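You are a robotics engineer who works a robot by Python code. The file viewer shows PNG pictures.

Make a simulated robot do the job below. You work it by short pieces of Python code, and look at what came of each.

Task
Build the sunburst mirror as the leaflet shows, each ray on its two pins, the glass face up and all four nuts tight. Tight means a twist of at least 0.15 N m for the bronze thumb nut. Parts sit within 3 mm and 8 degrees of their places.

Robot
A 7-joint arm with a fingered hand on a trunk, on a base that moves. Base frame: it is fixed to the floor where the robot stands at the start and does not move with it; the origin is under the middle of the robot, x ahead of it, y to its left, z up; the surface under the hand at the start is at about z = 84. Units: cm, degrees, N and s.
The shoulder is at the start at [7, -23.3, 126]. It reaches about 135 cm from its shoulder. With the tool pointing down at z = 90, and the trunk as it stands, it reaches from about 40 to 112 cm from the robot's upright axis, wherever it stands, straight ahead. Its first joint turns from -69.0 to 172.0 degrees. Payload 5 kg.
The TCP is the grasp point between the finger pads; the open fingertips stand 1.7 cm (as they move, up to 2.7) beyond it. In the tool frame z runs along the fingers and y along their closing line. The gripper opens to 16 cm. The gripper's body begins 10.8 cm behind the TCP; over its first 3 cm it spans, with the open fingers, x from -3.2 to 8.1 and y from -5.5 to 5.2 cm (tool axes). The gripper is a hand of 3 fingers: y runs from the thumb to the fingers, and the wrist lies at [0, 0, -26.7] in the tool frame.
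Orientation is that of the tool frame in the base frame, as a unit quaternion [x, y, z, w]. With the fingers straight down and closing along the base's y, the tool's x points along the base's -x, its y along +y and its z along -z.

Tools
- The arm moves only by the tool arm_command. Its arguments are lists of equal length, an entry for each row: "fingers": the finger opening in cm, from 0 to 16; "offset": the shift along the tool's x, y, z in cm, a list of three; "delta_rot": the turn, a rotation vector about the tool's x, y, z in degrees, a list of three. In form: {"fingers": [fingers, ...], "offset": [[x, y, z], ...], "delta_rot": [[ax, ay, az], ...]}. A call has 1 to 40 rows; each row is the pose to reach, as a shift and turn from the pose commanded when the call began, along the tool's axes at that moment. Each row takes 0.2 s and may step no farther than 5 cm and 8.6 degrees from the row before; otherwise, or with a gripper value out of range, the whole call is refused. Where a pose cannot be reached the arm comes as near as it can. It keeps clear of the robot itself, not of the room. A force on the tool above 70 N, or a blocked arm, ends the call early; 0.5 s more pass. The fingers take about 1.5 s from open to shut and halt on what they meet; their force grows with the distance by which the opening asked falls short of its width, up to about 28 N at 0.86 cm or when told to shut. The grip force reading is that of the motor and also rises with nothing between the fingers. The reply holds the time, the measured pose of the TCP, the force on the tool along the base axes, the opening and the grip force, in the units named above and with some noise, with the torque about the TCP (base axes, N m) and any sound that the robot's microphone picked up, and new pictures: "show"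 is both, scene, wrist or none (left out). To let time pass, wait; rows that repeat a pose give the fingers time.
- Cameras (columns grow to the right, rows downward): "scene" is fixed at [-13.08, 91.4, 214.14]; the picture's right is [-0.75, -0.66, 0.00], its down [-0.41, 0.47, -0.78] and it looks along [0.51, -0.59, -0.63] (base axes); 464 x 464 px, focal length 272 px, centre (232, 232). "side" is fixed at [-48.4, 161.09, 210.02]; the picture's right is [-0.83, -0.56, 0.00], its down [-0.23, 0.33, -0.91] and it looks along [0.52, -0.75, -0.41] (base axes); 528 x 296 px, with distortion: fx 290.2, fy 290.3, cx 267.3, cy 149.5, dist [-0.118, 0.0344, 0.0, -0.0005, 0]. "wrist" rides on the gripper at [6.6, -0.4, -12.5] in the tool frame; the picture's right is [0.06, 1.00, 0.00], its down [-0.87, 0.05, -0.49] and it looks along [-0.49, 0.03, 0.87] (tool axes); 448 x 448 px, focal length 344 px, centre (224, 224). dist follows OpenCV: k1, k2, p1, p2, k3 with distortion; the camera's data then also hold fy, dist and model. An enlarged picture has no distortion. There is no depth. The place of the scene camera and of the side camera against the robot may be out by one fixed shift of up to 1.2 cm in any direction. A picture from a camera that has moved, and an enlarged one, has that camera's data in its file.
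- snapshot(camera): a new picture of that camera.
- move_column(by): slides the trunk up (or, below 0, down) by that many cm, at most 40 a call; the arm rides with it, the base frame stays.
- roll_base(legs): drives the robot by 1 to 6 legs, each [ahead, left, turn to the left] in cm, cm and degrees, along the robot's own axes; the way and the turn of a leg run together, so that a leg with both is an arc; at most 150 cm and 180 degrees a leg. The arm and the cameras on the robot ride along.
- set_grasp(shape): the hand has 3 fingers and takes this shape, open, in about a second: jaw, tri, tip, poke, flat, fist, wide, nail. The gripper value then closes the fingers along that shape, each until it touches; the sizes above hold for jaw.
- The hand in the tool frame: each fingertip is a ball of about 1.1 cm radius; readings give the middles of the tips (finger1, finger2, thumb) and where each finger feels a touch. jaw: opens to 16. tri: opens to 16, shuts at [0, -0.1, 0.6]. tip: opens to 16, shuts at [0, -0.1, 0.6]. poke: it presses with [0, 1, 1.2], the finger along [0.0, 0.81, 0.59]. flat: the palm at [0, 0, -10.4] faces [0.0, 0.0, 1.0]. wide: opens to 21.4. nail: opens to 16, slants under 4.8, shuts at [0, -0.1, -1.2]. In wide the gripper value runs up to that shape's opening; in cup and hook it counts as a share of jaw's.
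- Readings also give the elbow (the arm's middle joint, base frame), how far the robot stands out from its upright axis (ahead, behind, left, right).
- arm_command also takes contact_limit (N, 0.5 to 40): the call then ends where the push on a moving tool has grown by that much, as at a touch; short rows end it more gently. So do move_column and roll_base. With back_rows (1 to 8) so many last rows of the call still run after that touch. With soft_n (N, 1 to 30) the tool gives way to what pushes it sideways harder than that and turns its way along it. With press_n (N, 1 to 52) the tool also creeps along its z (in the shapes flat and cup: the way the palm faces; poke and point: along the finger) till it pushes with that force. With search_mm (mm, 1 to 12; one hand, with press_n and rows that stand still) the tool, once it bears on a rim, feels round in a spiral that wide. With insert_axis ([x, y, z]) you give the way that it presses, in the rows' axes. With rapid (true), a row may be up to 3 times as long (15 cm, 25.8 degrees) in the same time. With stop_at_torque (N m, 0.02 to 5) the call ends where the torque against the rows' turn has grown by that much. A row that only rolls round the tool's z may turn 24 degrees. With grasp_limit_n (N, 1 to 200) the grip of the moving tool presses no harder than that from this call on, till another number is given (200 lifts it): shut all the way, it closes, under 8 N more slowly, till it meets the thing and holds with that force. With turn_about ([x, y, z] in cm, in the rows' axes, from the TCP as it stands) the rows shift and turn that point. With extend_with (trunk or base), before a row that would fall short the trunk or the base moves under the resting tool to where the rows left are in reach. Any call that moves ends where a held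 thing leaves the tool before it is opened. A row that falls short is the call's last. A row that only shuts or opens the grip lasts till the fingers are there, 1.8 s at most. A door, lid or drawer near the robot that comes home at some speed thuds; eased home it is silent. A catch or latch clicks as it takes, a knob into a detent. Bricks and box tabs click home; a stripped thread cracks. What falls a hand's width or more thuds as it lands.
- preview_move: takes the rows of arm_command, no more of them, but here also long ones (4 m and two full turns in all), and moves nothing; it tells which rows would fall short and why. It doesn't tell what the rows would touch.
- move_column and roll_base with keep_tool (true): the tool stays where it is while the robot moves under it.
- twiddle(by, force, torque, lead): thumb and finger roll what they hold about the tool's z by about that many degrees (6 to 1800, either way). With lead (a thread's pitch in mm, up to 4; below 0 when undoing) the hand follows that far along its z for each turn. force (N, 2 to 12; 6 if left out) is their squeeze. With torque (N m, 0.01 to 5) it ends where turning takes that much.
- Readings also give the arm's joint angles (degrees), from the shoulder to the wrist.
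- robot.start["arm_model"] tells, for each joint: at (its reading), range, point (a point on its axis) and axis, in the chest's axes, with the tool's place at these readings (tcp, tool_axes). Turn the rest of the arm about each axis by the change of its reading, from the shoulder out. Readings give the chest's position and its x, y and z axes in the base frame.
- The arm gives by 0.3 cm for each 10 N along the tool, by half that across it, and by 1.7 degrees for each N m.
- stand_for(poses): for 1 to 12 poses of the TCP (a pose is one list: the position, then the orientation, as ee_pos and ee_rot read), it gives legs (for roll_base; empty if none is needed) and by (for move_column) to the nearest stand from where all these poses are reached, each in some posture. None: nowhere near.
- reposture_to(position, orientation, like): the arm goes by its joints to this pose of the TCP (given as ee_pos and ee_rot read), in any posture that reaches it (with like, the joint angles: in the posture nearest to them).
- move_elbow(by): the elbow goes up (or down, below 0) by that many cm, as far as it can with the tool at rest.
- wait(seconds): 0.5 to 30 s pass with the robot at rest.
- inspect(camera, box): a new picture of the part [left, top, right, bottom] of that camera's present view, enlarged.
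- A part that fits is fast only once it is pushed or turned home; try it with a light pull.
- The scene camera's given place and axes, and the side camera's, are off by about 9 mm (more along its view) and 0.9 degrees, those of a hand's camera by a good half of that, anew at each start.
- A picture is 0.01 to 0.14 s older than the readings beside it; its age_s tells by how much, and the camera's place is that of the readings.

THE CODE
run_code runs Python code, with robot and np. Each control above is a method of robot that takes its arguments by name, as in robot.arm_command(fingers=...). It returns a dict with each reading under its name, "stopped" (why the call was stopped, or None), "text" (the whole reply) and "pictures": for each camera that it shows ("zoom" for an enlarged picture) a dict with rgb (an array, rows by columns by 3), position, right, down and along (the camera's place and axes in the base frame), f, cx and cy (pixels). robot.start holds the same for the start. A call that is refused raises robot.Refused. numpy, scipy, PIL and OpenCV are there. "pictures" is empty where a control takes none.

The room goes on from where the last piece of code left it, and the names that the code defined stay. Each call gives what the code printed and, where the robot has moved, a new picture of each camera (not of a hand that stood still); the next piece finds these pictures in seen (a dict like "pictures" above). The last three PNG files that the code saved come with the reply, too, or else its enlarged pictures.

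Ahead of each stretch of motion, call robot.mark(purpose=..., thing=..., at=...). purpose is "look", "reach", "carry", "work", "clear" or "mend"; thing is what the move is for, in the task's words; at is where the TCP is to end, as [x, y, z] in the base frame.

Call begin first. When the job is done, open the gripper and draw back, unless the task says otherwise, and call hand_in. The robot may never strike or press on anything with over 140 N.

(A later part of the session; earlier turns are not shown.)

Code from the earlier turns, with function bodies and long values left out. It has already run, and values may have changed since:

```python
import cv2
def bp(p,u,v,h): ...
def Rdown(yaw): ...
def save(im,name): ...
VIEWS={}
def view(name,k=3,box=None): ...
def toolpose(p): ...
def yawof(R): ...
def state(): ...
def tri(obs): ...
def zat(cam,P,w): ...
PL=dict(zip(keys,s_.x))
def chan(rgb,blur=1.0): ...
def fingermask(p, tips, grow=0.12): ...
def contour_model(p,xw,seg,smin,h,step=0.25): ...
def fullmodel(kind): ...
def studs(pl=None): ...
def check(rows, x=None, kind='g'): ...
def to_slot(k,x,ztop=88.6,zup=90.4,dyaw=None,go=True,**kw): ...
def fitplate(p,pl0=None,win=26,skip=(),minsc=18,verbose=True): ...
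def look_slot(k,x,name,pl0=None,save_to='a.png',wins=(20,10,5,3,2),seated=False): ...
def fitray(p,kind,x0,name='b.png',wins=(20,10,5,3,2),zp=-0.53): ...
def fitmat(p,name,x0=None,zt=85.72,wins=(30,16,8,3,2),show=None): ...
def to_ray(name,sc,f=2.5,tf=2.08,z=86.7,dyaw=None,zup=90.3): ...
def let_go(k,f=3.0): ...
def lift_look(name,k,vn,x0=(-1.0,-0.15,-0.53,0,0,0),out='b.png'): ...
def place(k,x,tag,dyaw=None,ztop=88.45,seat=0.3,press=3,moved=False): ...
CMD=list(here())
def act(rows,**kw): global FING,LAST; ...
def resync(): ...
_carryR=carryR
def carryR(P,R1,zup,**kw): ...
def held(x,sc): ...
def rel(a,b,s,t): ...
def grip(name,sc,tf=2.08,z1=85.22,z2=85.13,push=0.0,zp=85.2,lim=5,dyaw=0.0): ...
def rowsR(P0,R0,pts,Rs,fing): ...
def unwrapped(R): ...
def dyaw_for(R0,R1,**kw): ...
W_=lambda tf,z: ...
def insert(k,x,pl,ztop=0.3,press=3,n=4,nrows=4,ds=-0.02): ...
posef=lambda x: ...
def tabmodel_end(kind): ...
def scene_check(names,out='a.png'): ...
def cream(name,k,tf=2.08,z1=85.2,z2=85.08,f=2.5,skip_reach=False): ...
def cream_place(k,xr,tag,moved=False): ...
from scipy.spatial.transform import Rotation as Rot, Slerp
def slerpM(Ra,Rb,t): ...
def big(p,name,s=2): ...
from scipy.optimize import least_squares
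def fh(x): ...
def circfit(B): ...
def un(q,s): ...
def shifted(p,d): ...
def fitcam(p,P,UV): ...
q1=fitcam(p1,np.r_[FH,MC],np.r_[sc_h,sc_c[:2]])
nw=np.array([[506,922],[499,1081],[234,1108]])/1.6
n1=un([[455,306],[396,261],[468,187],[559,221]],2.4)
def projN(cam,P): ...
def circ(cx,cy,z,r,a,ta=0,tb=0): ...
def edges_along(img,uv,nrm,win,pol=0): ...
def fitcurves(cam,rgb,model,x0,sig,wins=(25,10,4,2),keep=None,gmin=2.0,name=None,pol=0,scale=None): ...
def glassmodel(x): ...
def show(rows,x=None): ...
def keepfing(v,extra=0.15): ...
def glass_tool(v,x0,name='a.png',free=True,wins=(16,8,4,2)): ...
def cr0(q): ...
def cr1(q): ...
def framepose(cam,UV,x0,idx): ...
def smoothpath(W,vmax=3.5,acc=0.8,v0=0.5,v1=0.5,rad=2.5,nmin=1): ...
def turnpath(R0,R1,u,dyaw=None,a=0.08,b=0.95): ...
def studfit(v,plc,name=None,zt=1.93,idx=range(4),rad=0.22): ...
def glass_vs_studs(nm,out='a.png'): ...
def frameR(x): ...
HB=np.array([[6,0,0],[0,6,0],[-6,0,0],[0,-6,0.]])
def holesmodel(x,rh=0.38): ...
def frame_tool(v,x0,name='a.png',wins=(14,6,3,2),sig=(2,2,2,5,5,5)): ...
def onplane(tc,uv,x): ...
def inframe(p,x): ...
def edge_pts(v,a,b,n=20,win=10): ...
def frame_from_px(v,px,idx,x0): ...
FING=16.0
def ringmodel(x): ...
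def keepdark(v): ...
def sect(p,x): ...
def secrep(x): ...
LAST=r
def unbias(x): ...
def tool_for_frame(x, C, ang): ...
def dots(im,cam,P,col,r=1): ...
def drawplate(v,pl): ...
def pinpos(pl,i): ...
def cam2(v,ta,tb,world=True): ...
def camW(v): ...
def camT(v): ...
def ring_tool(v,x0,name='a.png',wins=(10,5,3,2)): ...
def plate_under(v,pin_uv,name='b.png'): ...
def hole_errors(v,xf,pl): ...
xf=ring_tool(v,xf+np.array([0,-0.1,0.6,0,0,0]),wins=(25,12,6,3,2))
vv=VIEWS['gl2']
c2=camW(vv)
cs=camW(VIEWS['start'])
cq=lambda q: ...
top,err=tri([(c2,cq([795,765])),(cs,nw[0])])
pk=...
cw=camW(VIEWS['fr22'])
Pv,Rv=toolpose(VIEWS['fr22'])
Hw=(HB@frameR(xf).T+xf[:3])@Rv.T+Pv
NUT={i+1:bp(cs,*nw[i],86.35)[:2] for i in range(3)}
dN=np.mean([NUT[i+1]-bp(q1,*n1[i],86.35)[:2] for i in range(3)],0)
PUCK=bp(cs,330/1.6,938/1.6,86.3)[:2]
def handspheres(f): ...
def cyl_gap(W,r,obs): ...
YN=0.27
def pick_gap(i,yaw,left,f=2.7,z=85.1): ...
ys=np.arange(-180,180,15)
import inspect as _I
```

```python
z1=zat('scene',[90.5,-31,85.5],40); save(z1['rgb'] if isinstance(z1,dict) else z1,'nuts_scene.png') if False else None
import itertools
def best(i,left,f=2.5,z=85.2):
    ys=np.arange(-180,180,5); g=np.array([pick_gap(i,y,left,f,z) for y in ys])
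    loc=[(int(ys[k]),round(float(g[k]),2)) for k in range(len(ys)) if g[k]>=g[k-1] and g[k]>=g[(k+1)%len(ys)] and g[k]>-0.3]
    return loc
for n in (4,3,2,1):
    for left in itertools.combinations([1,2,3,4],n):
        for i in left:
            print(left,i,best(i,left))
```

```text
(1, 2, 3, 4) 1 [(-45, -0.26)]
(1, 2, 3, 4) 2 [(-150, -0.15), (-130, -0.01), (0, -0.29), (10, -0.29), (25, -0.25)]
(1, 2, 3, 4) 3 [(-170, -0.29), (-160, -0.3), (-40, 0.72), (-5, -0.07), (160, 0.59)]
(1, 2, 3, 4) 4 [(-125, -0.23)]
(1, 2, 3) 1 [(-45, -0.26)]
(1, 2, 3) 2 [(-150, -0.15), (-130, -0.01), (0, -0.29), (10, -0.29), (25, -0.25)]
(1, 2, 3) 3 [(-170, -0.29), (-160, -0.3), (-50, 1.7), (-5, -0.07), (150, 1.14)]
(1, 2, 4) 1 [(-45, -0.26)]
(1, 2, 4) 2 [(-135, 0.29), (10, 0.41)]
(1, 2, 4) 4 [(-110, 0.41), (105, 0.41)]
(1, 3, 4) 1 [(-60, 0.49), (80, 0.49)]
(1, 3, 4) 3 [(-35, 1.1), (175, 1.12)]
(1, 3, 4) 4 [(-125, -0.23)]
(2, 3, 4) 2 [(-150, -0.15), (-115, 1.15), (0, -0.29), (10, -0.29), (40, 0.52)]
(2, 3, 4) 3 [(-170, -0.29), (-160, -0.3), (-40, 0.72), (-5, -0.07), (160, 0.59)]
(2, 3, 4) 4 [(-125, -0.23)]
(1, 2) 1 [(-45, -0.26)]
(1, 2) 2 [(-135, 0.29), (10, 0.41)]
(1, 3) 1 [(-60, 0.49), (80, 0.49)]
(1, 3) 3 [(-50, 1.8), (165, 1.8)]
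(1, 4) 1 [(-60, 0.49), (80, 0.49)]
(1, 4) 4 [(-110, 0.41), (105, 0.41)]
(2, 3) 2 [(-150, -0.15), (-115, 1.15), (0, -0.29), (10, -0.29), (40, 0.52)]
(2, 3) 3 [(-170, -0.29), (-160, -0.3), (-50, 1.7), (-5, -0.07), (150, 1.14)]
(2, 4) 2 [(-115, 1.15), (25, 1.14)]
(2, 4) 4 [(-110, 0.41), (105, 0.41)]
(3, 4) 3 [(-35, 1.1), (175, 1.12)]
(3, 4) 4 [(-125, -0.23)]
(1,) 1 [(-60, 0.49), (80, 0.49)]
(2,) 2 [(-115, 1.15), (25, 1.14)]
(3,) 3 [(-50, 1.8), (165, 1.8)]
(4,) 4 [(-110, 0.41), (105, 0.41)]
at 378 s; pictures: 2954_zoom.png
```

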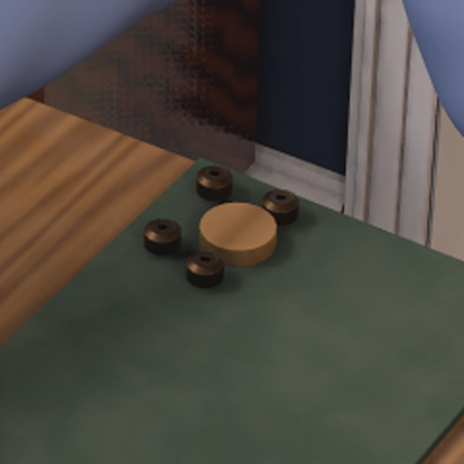

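```python
def rim_gap(rel,hb,f=2.0,rin=8.95,ztop=1.05):
    # stud at (6,0); yaw = rel ; tip bottoms hb above the floor
    R=Rdown(rel).as_matrix(); P=np.array([6,0,hb-0.1])-R@np.array([0,YN,0]); S=handspheres(f); W=S[:,:3]@R.T+P
    r=np.hypot(W[:,0],W[:,1]); d=np.maximum(rin-r,r-10.3); h=W[:,2]-ztop
    dist=np.where(h<=0,d,np.where(d<=0,h,np.hypot(d,h))); return (dist-S[:,3]).min()
rels=np.arange(-90,91,10)
print('rel ',rels)
for hb in (0.1,0.25,0.4,0.55,0.7,0.85):
    print(hb,np.array([rim_gap(r,hb) for r in rels]).round(2))
for (i,left,ys) in [(3,(1,2,3,4),range(145,181,5)),(4,(1,2,4),range(90,126,5)),(2,(1,2),range(-5,31,5)),(1,(1,),range(65,101,5))]:
    print(i,[(y,round(pick_gap(i,y,left,2.5,84.85),2)) for y in ys])
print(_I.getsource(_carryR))
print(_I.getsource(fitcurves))
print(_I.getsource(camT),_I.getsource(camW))
```

```text
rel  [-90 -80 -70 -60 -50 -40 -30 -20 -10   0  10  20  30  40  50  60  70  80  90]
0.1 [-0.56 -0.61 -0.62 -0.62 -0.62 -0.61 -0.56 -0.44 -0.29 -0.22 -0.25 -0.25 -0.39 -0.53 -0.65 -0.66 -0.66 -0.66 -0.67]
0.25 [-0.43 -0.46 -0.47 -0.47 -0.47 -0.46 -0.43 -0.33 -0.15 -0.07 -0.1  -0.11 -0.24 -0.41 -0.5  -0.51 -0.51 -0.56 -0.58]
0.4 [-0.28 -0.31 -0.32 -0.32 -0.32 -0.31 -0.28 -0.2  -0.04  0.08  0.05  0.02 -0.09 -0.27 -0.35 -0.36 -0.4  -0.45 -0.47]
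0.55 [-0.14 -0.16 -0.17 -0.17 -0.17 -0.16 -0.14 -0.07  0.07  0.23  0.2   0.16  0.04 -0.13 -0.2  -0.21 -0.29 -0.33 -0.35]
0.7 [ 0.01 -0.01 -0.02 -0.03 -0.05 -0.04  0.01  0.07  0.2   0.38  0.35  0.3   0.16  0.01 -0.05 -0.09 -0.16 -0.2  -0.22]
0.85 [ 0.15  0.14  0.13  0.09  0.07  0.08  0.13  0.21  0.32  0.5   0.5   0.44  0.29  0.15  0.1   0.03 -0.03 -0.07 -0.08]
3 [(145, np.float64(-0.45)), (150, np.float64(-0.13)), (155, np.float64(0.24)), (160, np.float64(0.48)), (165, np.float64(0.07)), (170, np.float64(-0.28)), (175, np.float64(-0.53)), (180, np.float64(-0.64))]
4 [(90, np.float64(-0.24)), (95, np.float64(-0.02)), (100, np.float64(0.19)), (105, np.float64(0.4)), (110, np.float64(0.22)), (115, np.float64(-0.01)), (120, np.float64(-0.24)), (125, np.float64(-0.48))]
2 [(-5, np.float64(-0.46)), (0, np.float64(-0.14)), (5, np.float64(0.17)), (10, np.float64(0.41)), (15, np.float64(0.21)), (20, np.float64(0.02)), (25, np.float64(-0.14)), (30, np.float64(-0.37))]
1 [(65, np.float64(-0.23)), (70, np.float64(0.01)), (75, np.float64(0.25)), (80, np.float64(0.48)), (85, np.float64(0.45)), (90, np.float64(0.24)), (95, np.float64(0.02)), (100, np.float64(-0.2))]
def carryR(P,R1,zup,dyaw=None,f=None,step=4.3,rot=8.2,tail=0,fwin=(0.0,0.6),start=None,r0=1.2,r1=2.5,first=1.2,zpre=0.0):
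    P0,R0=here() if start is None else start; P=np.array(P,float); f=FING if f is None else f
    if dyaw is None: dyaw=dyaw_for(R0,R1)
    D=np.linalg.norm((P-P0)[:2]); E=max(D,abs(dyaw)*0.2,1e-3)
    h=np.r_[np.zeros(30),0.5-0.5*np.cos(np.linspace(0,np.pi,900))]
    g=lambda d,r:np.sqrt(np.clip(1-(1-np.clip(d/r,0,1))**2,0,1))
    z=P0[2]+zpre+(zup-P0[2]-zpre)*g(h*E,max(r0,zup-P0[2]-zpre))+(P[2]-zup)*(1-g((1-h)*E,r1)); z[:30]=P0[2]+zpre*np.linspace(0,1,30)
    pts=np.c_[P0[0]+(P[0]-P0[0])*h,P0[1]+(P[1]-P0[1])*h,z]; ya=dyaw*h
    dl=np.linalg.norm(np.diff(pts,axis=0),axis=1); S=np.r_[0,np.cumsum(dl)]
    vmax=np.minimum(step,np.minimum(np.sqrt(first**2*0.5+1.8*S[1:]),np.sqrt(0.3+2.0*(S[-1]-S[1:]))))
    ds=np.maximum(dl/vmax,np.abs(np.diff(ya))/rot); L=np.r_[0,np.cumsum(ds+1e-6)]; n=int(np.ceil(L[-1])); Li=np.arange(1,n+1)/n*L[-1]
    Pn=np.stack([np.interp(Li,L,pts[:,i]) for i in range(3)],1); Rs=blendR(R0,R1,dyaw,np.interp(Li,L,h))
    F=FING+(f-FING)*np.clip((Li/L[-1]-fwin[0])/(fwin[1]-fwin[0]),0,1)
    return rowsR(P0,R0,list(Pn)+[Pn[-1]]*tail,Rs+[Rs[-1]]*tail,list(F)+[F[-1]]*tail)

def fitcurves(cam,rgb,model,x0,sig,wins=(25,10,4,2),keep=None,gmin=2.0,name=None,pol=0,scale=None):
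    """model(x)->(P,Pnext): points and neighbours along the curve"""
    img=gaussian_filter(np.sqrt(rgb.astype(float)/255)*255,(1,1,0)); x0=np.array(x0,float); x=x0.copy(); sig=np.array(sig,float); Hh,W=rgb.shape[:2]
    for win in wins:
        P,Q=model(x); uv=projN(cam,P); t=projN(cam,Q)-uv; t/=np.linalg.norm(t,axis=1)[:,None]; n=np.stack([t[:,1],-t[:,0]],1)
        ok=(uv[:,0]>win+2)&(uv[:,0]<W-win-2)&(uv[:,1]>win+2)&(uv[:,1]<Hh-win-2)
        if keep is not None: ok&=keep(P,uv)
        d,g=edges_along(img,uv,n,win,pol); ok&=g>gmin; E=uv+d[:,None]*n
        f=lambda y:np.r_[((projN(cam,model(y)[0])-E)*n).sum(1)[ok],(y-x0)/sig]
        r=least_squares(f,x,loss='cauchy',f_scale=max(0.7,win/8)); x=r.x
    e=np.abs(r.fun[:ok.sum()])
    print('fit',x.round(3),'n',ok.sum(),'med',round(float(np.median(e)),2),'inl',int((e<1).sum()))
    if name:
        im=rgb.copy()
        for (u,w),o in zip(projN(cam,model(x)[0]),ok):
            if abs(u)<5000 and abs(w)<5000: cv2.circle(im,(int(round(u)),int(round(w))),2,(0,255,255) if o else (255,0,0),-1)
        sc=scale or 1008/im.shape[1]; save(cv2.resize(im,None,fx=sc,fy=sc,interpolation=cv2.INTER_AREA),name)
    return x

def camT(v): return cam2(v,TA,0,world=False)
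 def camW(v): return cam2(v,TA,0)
at 378 s; pictures: none, as the robot has not moved
```

```python
def pickpose(i,yaw,z):
    R=Rdown(yaw).as_matrix(); return np.r_[NUT[i],z]-R@np.array([0,YN,0]),R
def gopath(W,R1,f1,dyaw=None,fw=(0.15,0.6),a=0.08,b=0.93,vmax=3.6,v0=0.7,v1=0.6,acc=0.8,rad=2.5,tail=0):
    P0,R0=CMD[0].copy(),CMD[1].copy()
    if dyaw is None: dyaw=(yawof(R1)-yawof(R0)+180)%360-180
    vm=vmax
    while True:
        pts,u=smoothpath([P0]+list(W),vmax=vm,acc=acc,v0=v0,v1=v1,rad=rad)
        Rs=turnpath(R0,R1,u,dyaw,a,b)
        st=max(np.degrees(Rot.from_matrix(A_.T@B_).magnitude()) for A_,B_ in zip([R0]+Rs[:-1],Rs))
        if st<8.3: break
        vm*=0.95
    F=FING+(f1-FING)*np.clip((u-fw[0])/(fw[1]-fw[0]),0,1)
    return rowsR(P0,R0,list(pts)+[pts[-1]]*tail,Rs+[Rs[-1]]*tail,list(F)+[F[-1]]*tail)
resync()
P0=CMD[0].copy(); Pg,R1=pickpose(3,159,88.6)
out=np.array([np.cos(np.radians(28)),np.sin(np.radians(28)),0])
W=[P0+0.3*out+[0,0,5.5],np.r_[Pg[:2],93.5],Pg]
rows=gopath(W,R1,2.6,fw=(0.08,0.5),a=0.06,rad=2.3)
show(rows); print(robot.preview_move(**rows)['text'])
```

```text
[77.42 23.18 88.68] 118.5 6.15
[77.49 23.22 90.15] 118.5 6.15
[77.7  22.91 92.32] 118.8 6.15
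[78.49 20.27 93.42] 120.9 5.89
[79.43 16.87 93.49] 123.3 5.45
[80.38 13.46 93.49] 125.7 5.01
[81.32 10.06 93.49] 128.2 4.57
[82.26  6.66 93.49] 130.6 4.12
[83.2   3.25 93.49] 133.0 3.68
[84.15 -0.15 93.5 ] 135.5 3.24
[85.09 -3.55 93.49] 137.9 2.8
[86.03 -6.96 93.5 ] 140.3 2.6
[ 86.97 -10.36  93.5 ] 142.8 2.6
[ 87.92 -13.76  93.5 ] 145.2 2.6
[ 88.86 -17.17  93.5 ] 147.6 2.6
[ 89.8  -20.57  93.5 ] 150.1 2.6
[ 90.74 -23.97  93.5 ] 152.5 2.6
[ 91.69 -27.38  93.5 ] 154.9 2.6
[ 92.63 -30.78  93.44] 157.4 2.6
[ 93.36 -33.43  92.55] 159.0 2.6
[ 93.52 -34.    90.56] 159.0 2.6
[ 93.52 -34.    89.19] 159.0 2.6
[ 93.52 -34.    88.6 ] 159.0 2.6
every row is in reach
fingertips at the last pose, as now bent (base frame): [[93.1, -38.2, 89.0], [90.2, -37.2, 89.0], [94.5, -30.3, 89.2]]
at 378 s; pictures: scene, wrist, side
```

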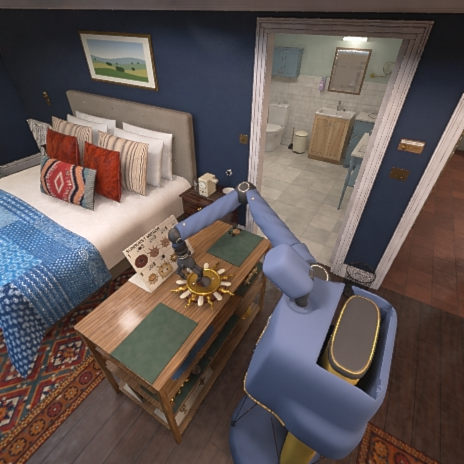

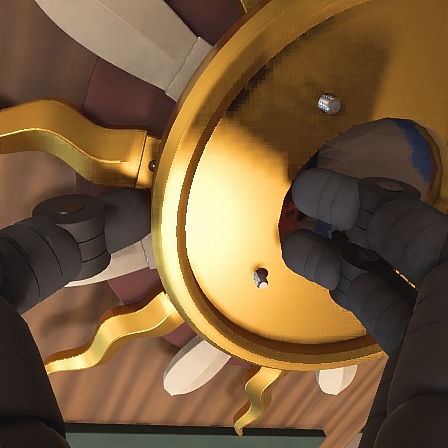

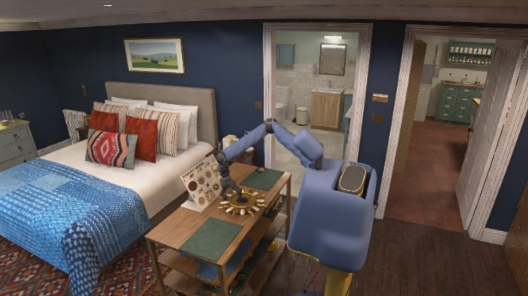

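```python
robot.mark(purpose='reach',thing='bronze thumb nut (first)',at=[93.5,-34.0,84.9])
r=act(rows); state()
v=view('n3a'); big(v,'n3a.png',0.75)
```

```text
t 382.6 stop None P [ 93.38 -34.    88.84] yaw 158.74 tilt [ 0.2  -0.17] F [-1.0, 0.2, -0.2] T [0.02, -0.04, 0.02] open 2.57 gf 0.1 q [110.8, 56.4, -135.6, 57.2, -71.7, 23.9, -148.5]
   tips [[1.48, 2.36, -1.18], [-1.51, 2.37, -1.08], [0.02, -2.61, -1.31]] {}
at 383 s; pictures: scene, wrist, side, n3a.png
```

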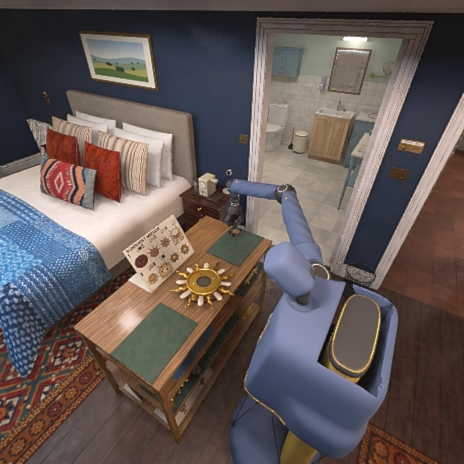

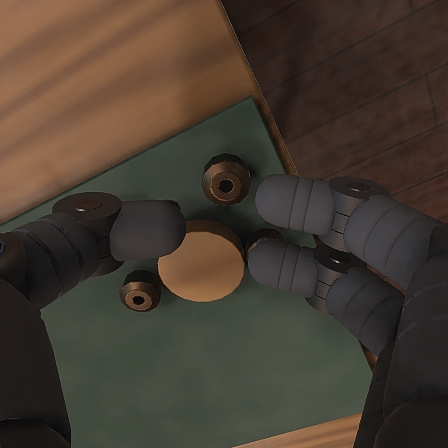

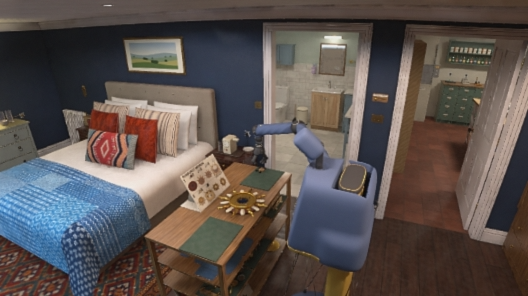

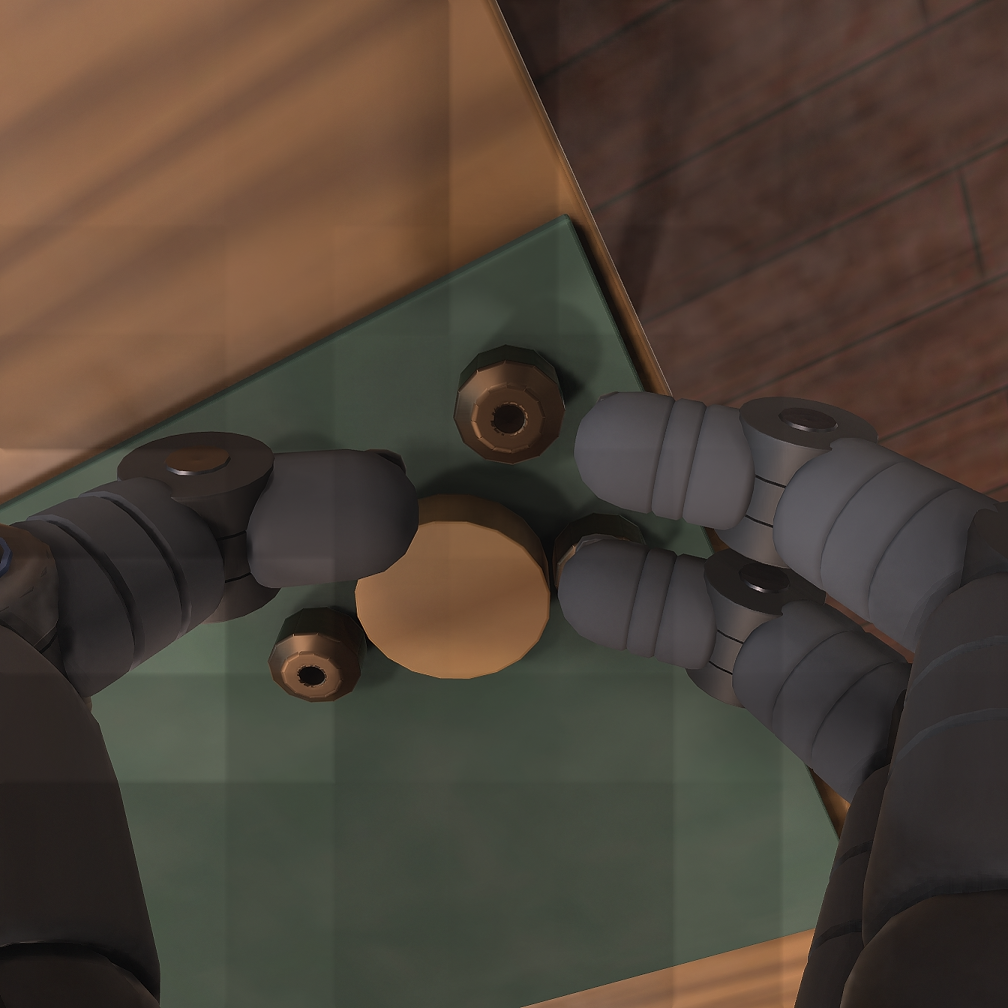

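```python
def gon(R,ph,ts=(0.2,0.35,0.5,0.65,0.8),n=12):
    P=[];Q=[];A=[]
    for k in range(n):
        a=np.radians(ph+360/n*k); b=np.radians(ph+360/n*(k+1)); p=R*np.array([np.cos(a),np.sin(a)]); q=R*np.array([np.cos(b),np.sin(b)])
        for t in ts: P.append(p+(q-p)*t); Q.append(p+(q-p)*(t+0.02)); A.append(ph+360/n*(k+0.5))
    return np.array(P),np.array(Q),np.array(A)
def nutmodel(campos,up=1,x0=None,base=True):
    # x=(cx,cy,ztop,phase,tiltx,tilty); up=+1 base frame, -1 tool frame
    az=np.degrees(np.arctan2(campos[1]-x0[1],campos[0]-x0[0]))
    _,_,A0=gon(1,x0[3]); near=np.cos(np.radians(A0-az))>0.25
    def m(x):
        Ps=[];Qs=[]
        for (R_,h,sel) in ((NR[1],0,None),(NR[0],-0.4,None),(NR[0],-1.6,near)):
            if h==-1.6 and not base: continue
            p,q,A=gon(R_,x[3])
            if sel is not None: p,q=p[sel],q[sel]
            Ps.append(np.c_[p,np.full(len(p),h*up)]); Qs.append(np.c_[q,np.full(len(q),h*up)])
        a=np.radians(np.arange(0,360,12)); Ps.append(np.c_[0.335*np.cos(a),0.335*np.sin(a),0*a]); Qs.append(np.c_[0.335*np.cos(a+.02),0.335*np.sin(a+.02),0*a])
        Rt=Rot.from_rotvec([x[4],x[5],0],degrees=True).as_matrix()
        return np.vstack(Ps)@Rt.T+x[:3],np.vstack(Qs)@Rt.T+x[:3]
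    return m
NR=[1.25,0.77]
def crop_overlay(v,cam,P,name,pad=110,s=4):
    uv=projN(cam,P); c=uv.mean(0).astype(int); im=v['rgb']; x0_=max(c[0]-pad,0); y0_=max(c[1]-pad,0)
    cr=im[y0_:c[1]+pad,x0_:c[0]+pad]; cr=(255*(cr/255.)**0.6).astype(np.uint8)
    cr=cv2.resize(cr,None,fx=s,fy=s,interpolation=cv2.INTER_CUBIC)
    for u_,w_ in uv: cv2.circle(cr,(int((u_-x0_+0.5)*s),int((w_-y0_+0.5)*s)),2,(0,255,255),-1)
    save(cr,name)
def fitnut(v,uv,ztop,tool=False,zs=0.3,ts=0.01,name='fit.png',keep=None,base=True,pad=110):
    cam=camT(v) if tool else camW(v); c=bp(cam,uv[0],uv[1],ztop); best=None
    import io,contextlib
    for ph in (0,7.5,15,22.5):
        x0=np.r_[c[:2],ztop,ph,0,0]; m=nutmodel(cam['position'],-1 if tool else 1,x0,base)
        buf=io.StringIO()
        with contextlib.redirect_stdout(buf): x=fitcurves(cam,v['rgb'],m,x0,[1,1,zs,30,ts,ts],wins=(6,4,3,2),gmin=0.6,keep=keep)
        inl=int(buf.getvalue().split()[-1])
        if best is None or inl>best[0]: best=(inl,x,m,buf.getvalue())
    print(best[3].strip()); crop_overlay(v,cam,best[2](best[1])[0],name,pad=pad,s=4 if pad<130 else 3); return best[1]
x=fitnut(v,(508/0.75,419/0.75),86.35,name='f3.png')
x1=fitnut(v,(311/0.75,676/0.75),86.35,name='f1.png')
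print(toolpose(v)[0],NUT)
```

```text
fit [ 93.74  -34.37   86.33   17.528   0.      0.   ] n 175 med 0.7 inl 102
fit [ 88.463 -27.358  86.646   2.901  -0.      0.   ] n 175 med 0.81 inl 107
[ 93.382 -33.996  88.838] {1: array([ 87.932, -27.135]), 2: array([ 92.181, -27.715]), 3: array([ 93.424, -34.255]), 4: array([ 88.49 , -35.238])}
at 383 s; pictures: f3.png, f1.png
```

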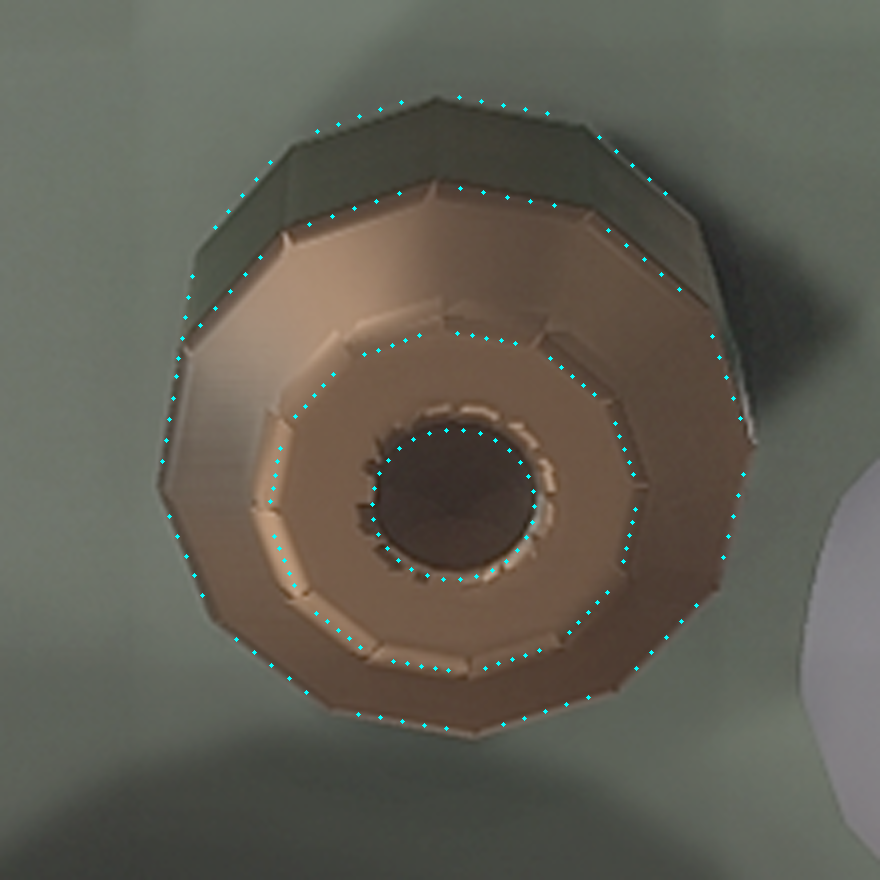

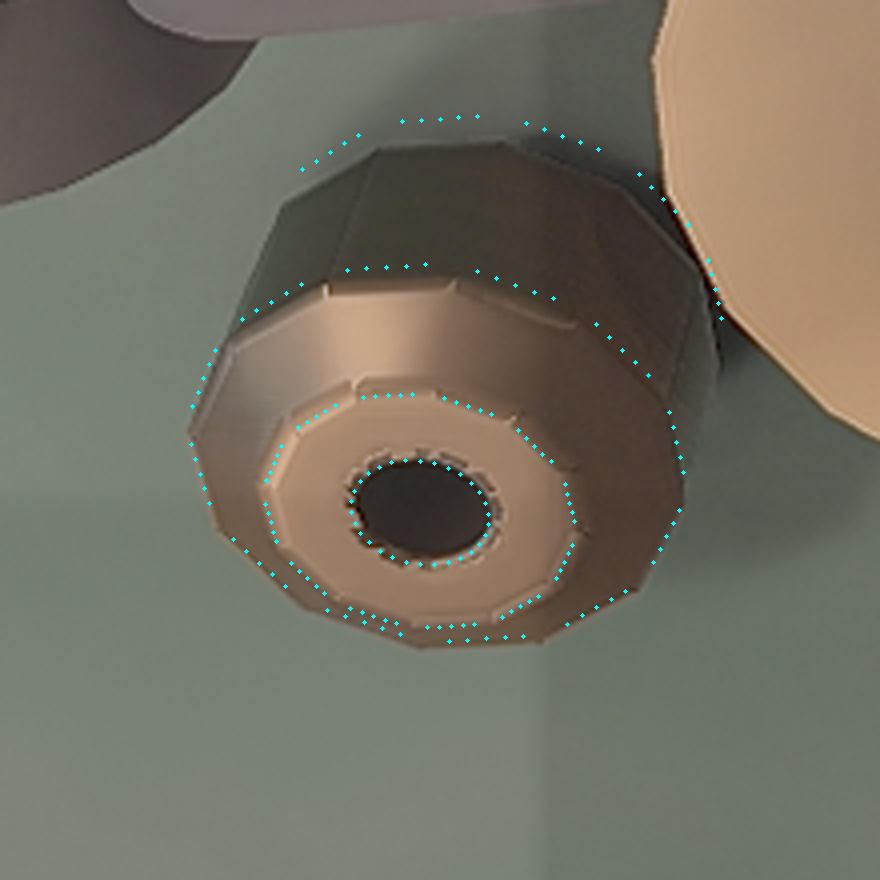

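```python
cam=camW(v)
def c2uv(p,c0,s=4): return np.array(c0)+np.array(p)/s-0.5
def origin(x_,pad=110):
    m=nutmodel(cam['position'],1,x_); c=projN(cam,m(x_)[0]).mean(0).astype(int); return (c[0]-pad,c[1]-pad)
o3=origin(x); o1=origin(x1)
# vertices read off the two crops: shoulder ring, base ring, hole centre
S3=[(435,181),(590,213),(712,306),(756,445),(720,590),(618,692),(474,738),(330,710),(212,620),(160,490),(185,350),(286,235)]
B3=[(436,98),(586,125),(697,220),None,None,None,None,None,None,None,(196,256),(293,146)]
S1=[(455,282),(578,322),None,(686,510),(638,592),(543,643),(418,648),(303,607),(217,530),(190,432),(233,346),(327,285)]
B1=[(503,141),(622,183),(702,268),None,None,None,None,None,None,None,(283,204),(378,150)]
H3=(454,497);H1=(424,511)
def res(p):
    zt,hs,Hh=p[6:9]; out=[]
    for (c,ph,S,B,Hc,o) in ((p[0:2],p[2],S3,B3,H3,o3),(p[3:5],p[5],S1,B1,H1,o1)):
        for k in range(12):
            a=np.radians(ph-30*k); 
            for L,h in ((S,hs),(B,Hh)):
                if L[k] is not None: out+=list(projN(cam,np.array([[c[0]+1.25*np.cos(a),c[1]+1.25*np.sin(a),zt-h]]))[0]-c2uv(L[k],o))
        out+=list(projN(cam,np.array([[c[0],c[1],zt]]))[0]-c2uv(Hc,o))
    return np.array(out)
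rr=least_squares(res,[93.74,-34.37,-12,88.3,-27.3,-20,86.35,0.35,1.55]); print(rr.x.round(3),np.abs(rr.fun).mean(),np.abs(rr.fun).max())
```

```text
[ 93.748 -34.458 -12.863  88.228 -27.202 -28.161  86.326   0.304   1.418] 0.36900200019391116 1.0741984523888277
at 383 s; pictures: none, as the robot has not moved
```

```python
NH=1.42; NS=0.30; NR=[1.25,0.79]
def nutmodel(campos,up=1,x0=None,base=True):
    az=np.degrees(np.arctan2(campos[1]-x0[1],campos[0]-x0[0]))
    _,_,A0=gon(1,x0[3]); near=np.cos(np.radians(A0-az))>0.25
    def m(x):
        Ps=[];Qs=[]
        for (R_,h,sel) in ((NR[0],-NS,None),(NR[0],-NH,near)):
            if h==-NH and not base: continue
            p,q,A=gon(R_,x[3],ts=(0.15,0.27,0.39,0.5,0.61,0.73,0.85))
            if sel is not None: s_=np.repeat(sel[::5],7); p,q=p[s_],q[s_]
            Ps.append(np.c_[p,np.full(len(p),h*up)]); Qs.append(np.c_[q,np.full(len(q),h*up)])
        a=np.radians(np.arange(0,360,12)); Ps.append(np.c_[0.32*np.cos(a),0.32*np.sin(a),0*a]); Qs.append(np.c_[0.32*np.cos(a+.02),0.32*np.sin(a+.02),0*a])
        Rt=Rot.from_rotvec([x[4],x[5],0],degrees=True).as_matrix()
        return np.vstack(Ps)@Rt.T+x[:3],np.vstack(Qs)@Rt.T+x[:3]
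    return m
def fine(v,Pt,Rt,f1=None,prof=(0.18,0.48,0.75,0.92,1.0),lat=(0.55,0.95,1,1,1)):
    # rows from the pose of view v to (Pt,Rt); the sideways part comes first
    P0,R0=toolpose(v); d=np.array(Pt)-P0; f1=FING if f1 is None else f1
    pts=[P0+d*[l,l,p] for p,l in zip(prof,lat)]; Rs=[slerpM(R0,Rt,l) for l in lat]
    return rowsR(P0,R0,pts,Rs,[FING+(f1-FING)*l for l in lat])
YN=0.24
Rt=Rdown(159.5).as_matrix(); Pt=np.array([93.748,-34.458,86.326-NH+0.02])-Rt@np.array([0,YN,0])
rows=fine(v,Pt,Rt); print(rows)
r=act(rows,contact_limit=4); state()
vb=view('n3b'); big(vb,'n3b.png',0.75)
if not r['stopped']:
    r=act(dict(fingers=[0.0],offset=[[0,0,0]],delta_rot=[[0,0,0]]),grasp_limit_n=7); print(r['text'])
    vc=view('n3c'); big(vc,'n3c.png',0.75)
```

```text
{'fingers': [2.6, 2.6, 2.6, 2.6, 2.6], 'offset': [[0.275, 0.031, 0.705], [0.472, 0.053, 1.88], [0.493, 0.054, 2.936], [0.49, 0.053, 3.601], [0.488, 0.053, 3.914]], 'delta_rot': [[0.046, -0.138, -0.419], [0.08, -0.239, -0.723], [0.084, -0.251, -0.761], [0.084, -0.251, -0.761], [0.084, -0.251, -0.761]]}
t 384.7 stop None P [ 93.8  -34.25  84.95] yaw 159.32 tilt [ 0.02 -0.05] F [-0.6, 0.5, -0.1] T [0.01, 0.0, 0.0] open 2.57 gf 0.1 q [105.0, 56.5, -130.8, 54.7, -70.7, 22.3, -150.1]
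   tips [[1.48, 2.36, -1.18], [-1.51, 2.37, -1.08], [0.02, -2.61, -1.31]] {}
t: 386.0
ee_pos: [93.62, -34.19, 84.84]
ee_rot: [0.984, -0.179, 0.001, 0.002]
ft_force: [0.8, 0.9, 0.3]
mean force: [-0.17, -0.33, 0.27]
wrist_torque: [0.02, 0.0, 0.01]
opening: 1.37
grasp_force: 5.1
shape: nail
fingertips: [[1.49, 1.64, -1.21], [-1.57, 1.65, -1.22], [-0.05, -1.91, -1.42]]
touch: [[0.94, 1.02, -1.18], [-0.75, 1.03, -1.22], [-0.09, -1.02, -1.3]]
joint angles: [105.0, 56.5, -130.8, 54.8, -70.6, 22.2, -150.0]
elbow: [51.27, -27.61, 132.3]
joints allow a turn about the tool's z of: [330.0, -20.0]
trunk travel left (down, up): [-64.8, 29.2]
robot x, y, heading: [0.34, 32.71, 9.9]
stands out: [88.8, 28.0, 28.0, 90.9]
chest position: [0.77, 32.35, 126.14]
chest axes: [[0.9849, 0.1733, -0.0044], [-0.1732, 0.9849, 0.0064], [0.0055, -0.0055, 1.0]]
at 386 s; pictures: scene, wrist, side, n3b.png, n3c.png
```

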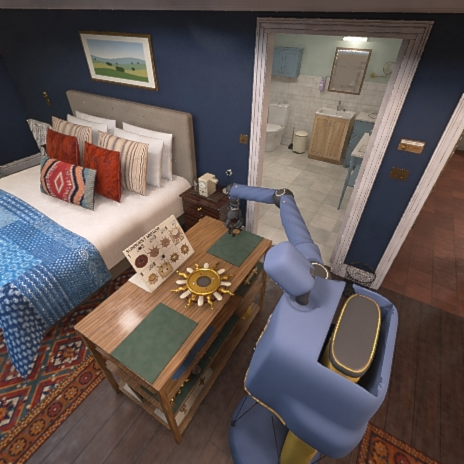

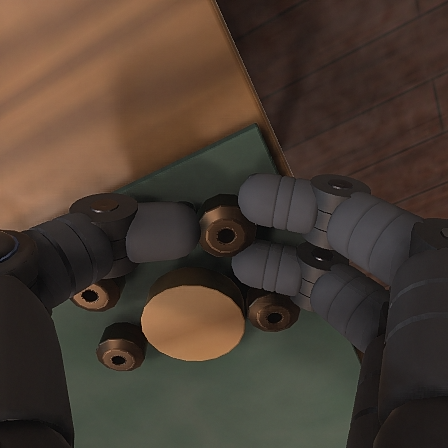

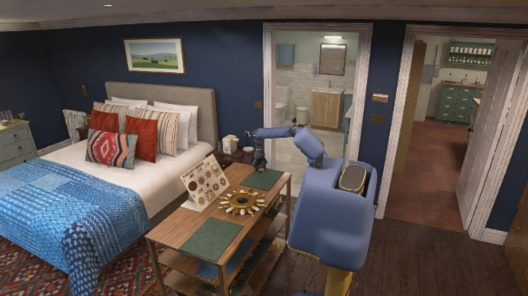

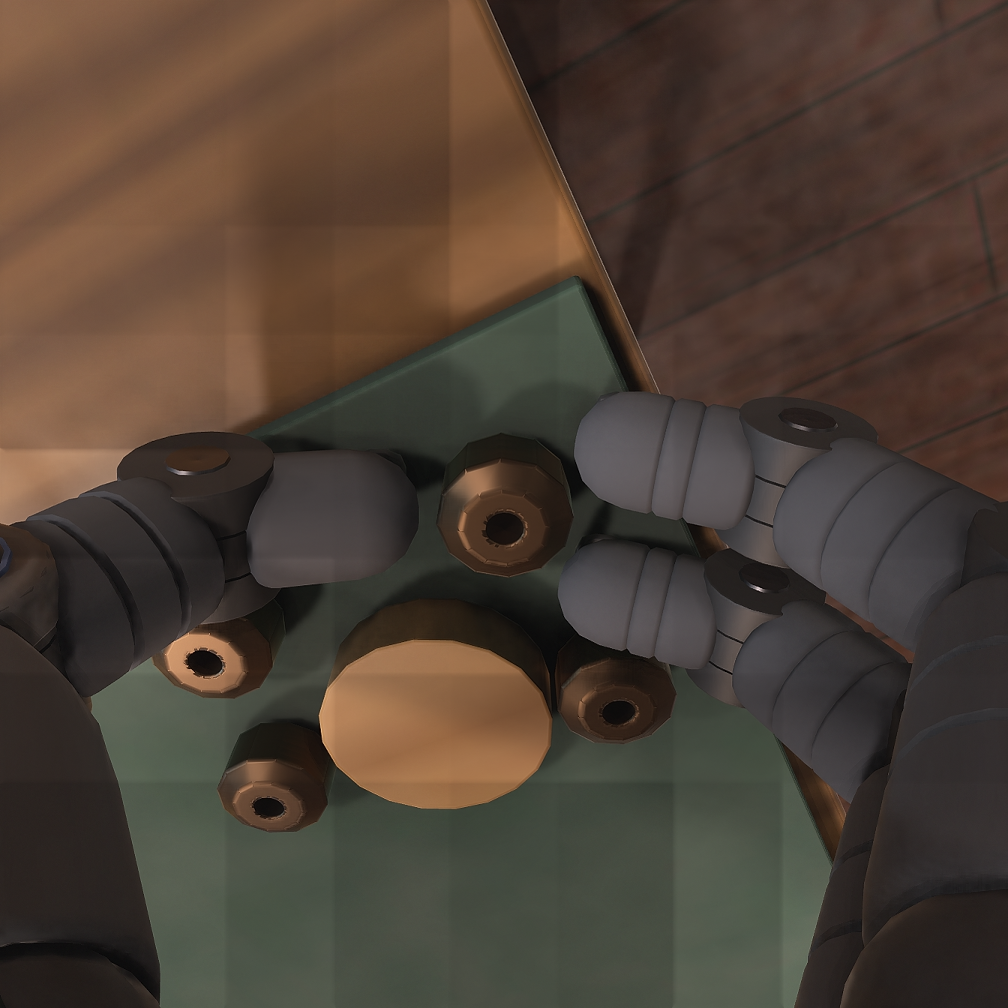

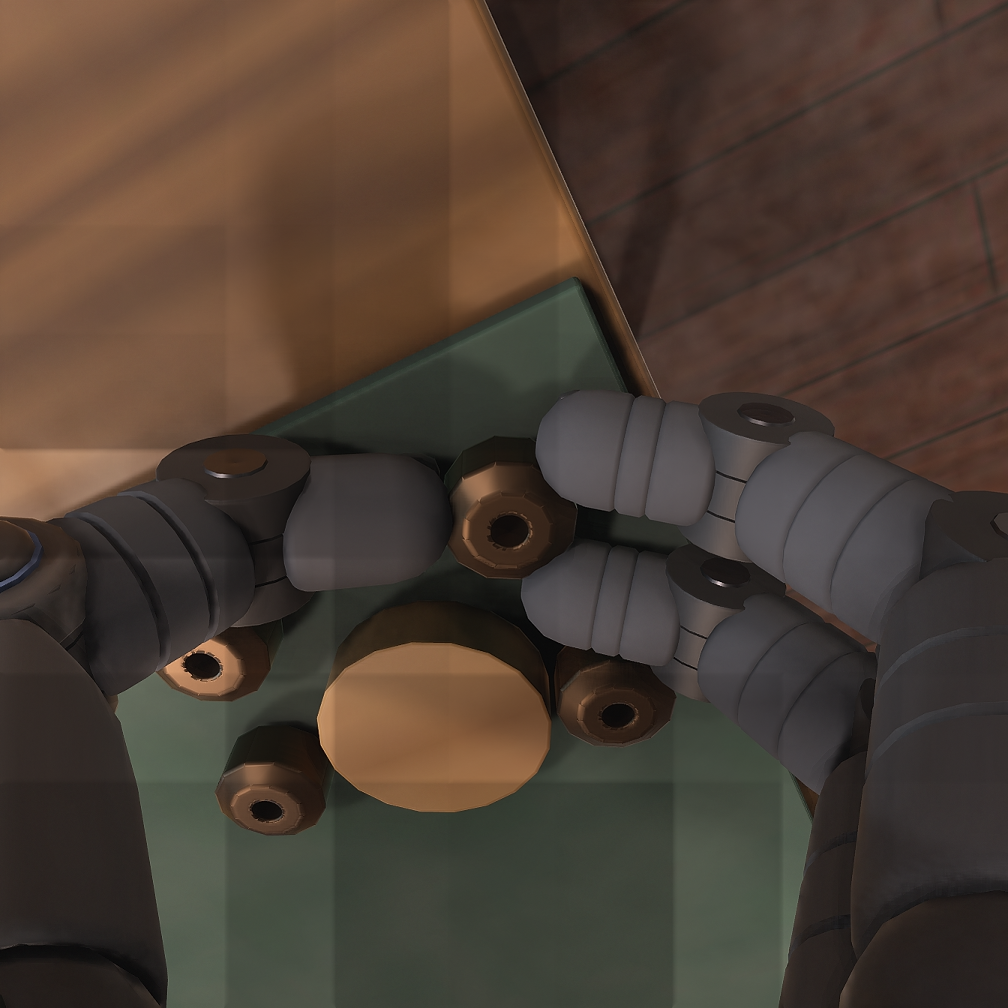

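```python
xt=fitnut(vc,(510/0.75,531/0.75),-1.4,tool=True,name='ft.png',keep=None)
for i,uv in {1:(267,806),2:(205,662),4:(618,712)}.items():
    xx=fitnut(vb,(uv[0]/0.75,uv[1]/0.75),86.33,zs=0.05,name='tmp.png'); print(i,xx[:3].round(2),NUT[i])
xx=fitnut(vb,(504/0.75,527/0.75),86.33,zs=0.1,name='tmp.png')
ST=studs(); PH=[61.95,151.95,241.95,331.95]
def studpose(k,yaw,z,nt=(0,0.3)):
    R=Rdown(yaw).as_matrix(); return np.r_[ST[k],z]-R@np.array([nt[0],nt[1],0]),R
Pg,R1=studpose(1,164,92.0,xt[:2])
P0=CMD[0].copy()
rows=gopath([P0+[0,0,8.6],np.r_[Pg[:2],94.0],Pg],R1,0.0,v0=0.6,acc=0.6,rad=3.0)
show(rows); print(robot.preview_move(**rows)['text'])
```

```text
fit [ 0.106  0.238 -1.591 10.992  0.    -0.   ] n 141 med 0.87 inl 78
fit [ 88.236 -27.235  86.36   31.314   0.      0.   ] n 149 med 0.46 inl 110
1 [ 88.24 -27.23  86.36] [ 87.932 -27.135]
fit [ 92.464 -27.831  86.345  -3.326   0.      0.   ] n 139 med 0.5 inl 92
2 [ 92.46 -27.83  86.35] [ 92.181 -27.715]
fit [ 88.894 -35.441  86.365  24.191   0.     -0.   ] n 135 med 0.45 inl 101
4 [ 88.89 -35.44  86.36] [ 88.49  -35.238]
fit [ 93.752 -34.438  86.276  17.041   0.      0.   ] n 149 med 0.58 inl 100
[ 93.66 -34.33  85.46] 159.3 0.0
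[ 93.66 -34.33  86.66] 159.3 0.0
[ 93.65 -34.32  88.45] 159.3 0.0
[ 93.63 -34.28  90.85] 159.3 0.0
[ 92.77 -32.53  92.92] 159.5 0.0
[ 91.22 -29.36  93.48] 159.8 0.0
[ 89.64 -26.12  93.51] 160.0 0.0
[ 88.06 -22.89  93.53] 160.3 0.0
[ 86.48 -19.66  93.55] 160.6 0.0
[ 84.91 -16.43  93.57] 160.8 0.0
[ 83.33 -13.19  93.59] 161.1 0.0
[81.75 -9.96 93.61] 161.4 0.0
[80.17 -6.73 93.63] 161.6 0.0
[78.59 -3.5  93.65] 161.9 0.0
[77.01 -0.26 93.67] 162.2 0.0
[75.43  2.97 93.69] 162.4 0.0
[73.86  6.2  93.71] 162.7 0.0
[72.28  9.44 93.73] 163.0 0.0
[70.7  12.67 93.75] 163.2 0.0
[69.12 15.9  93.77] 163.5 0.0
[67.8  18.6  93.78] 163.7 0.0
[66.75 20.75 93.63] 163.8 0.0
[65.99 22.32 93.24] 163.8 0.0
[65.65 23.02 92.42] 163.8 0.0
[65.65 23.02 91.82] 163.8 0.0
every row is in reach
fingertips at the last pose, as now bent (base frame): [[66.2, 20.9, 93.2], [63.4, 21.9, 93.2], [65.8, 24.8, 93.4]]
at 386 s; pictures: scene, wrist, side, ft.png, tmp.png
```

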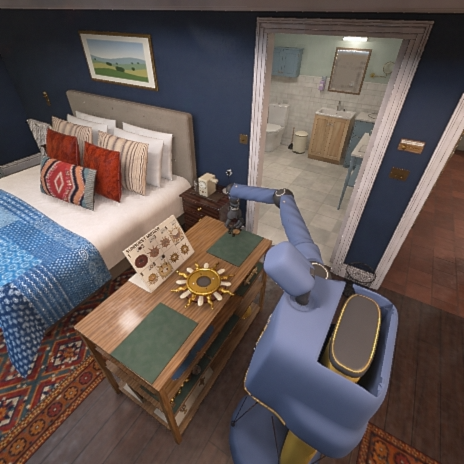

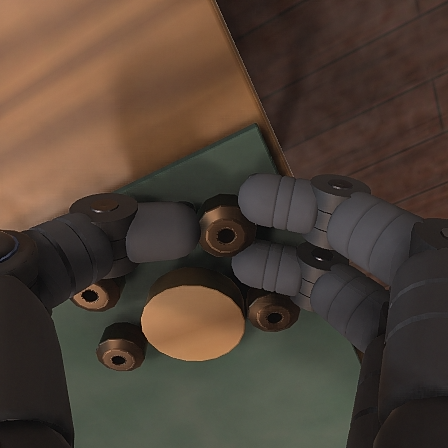

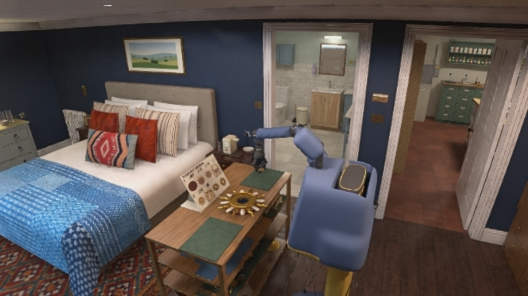

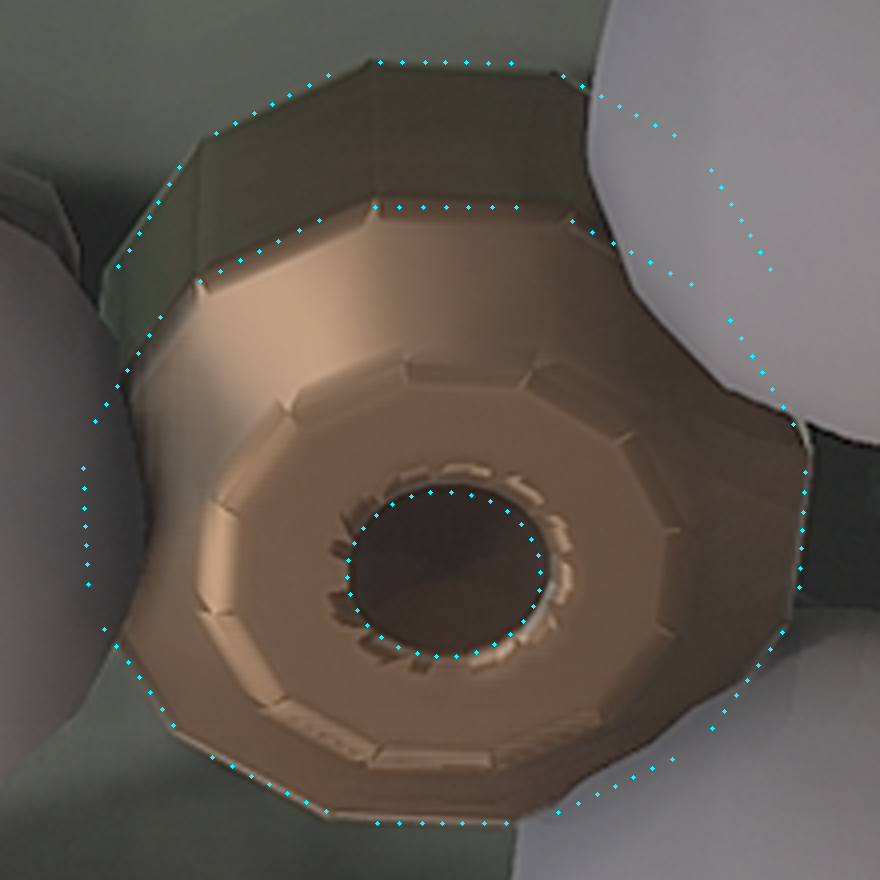

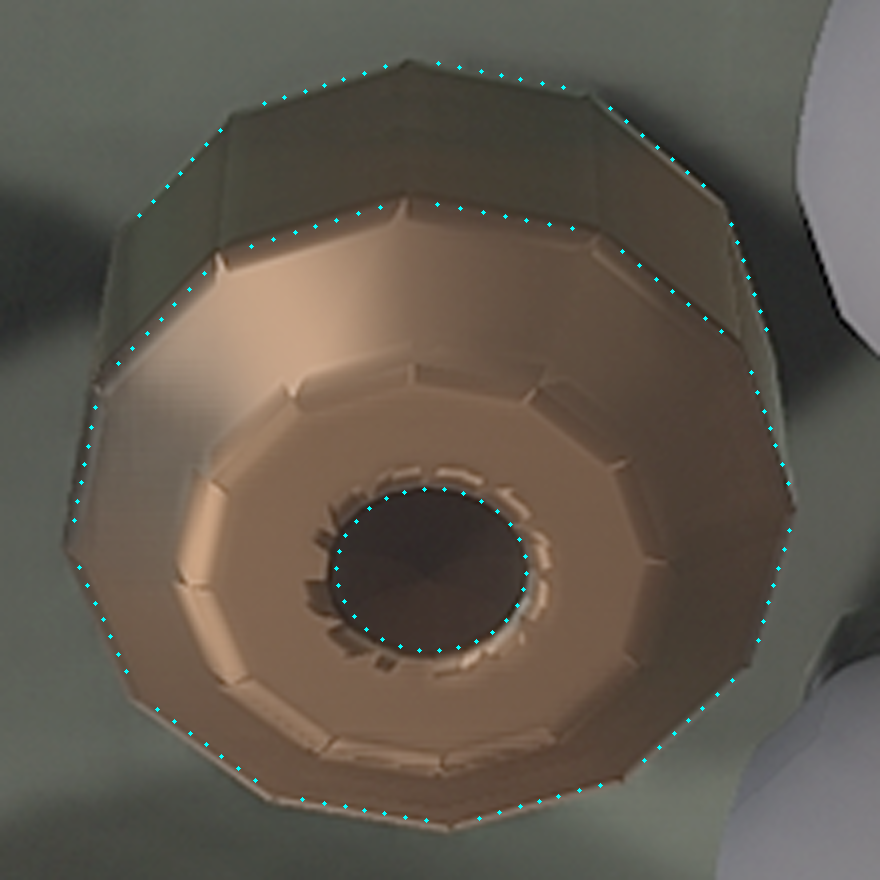

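```python
NUT[1]=np.array([88.10,-27.2]); NUT[2]=np.array([92.33,-27.8]); NUT[4]=np.array([88.75,-35.4]); PUCK=np.array([88.85,-31.38])
robot.mark(purpose='carry',thing='bronze thumb nut (first)',at=[65.65,23.0,88.6])
r=act(rows); state()
v=view('s1a'); big(v,'s1a.png',0.75)
```

```text
t 391.5 stop None P [65.41 23.15 91.97] yaw 163.82 tilt [-0.34  0.06] F [-1.4, -0.2, -0.6] T [0.0, 0.0, 0.01] open 1.29 gf 5.0 q [114.9, 42.0, -119.5, 124.7, -69.8, 8.2, -74.6]
   tips [[1.52, 1.58, -1.22], [-1.57, 1.65, -1.22], [0.01, -1.97, -1.28]] {'touch': [[0.9, 0.88, -0.96], [-0.84, 1.01, -1.13], [-0.06, -0.97, -1.3]]}
at 392 s; pictures: scene, wrist, side, s1a.png
```

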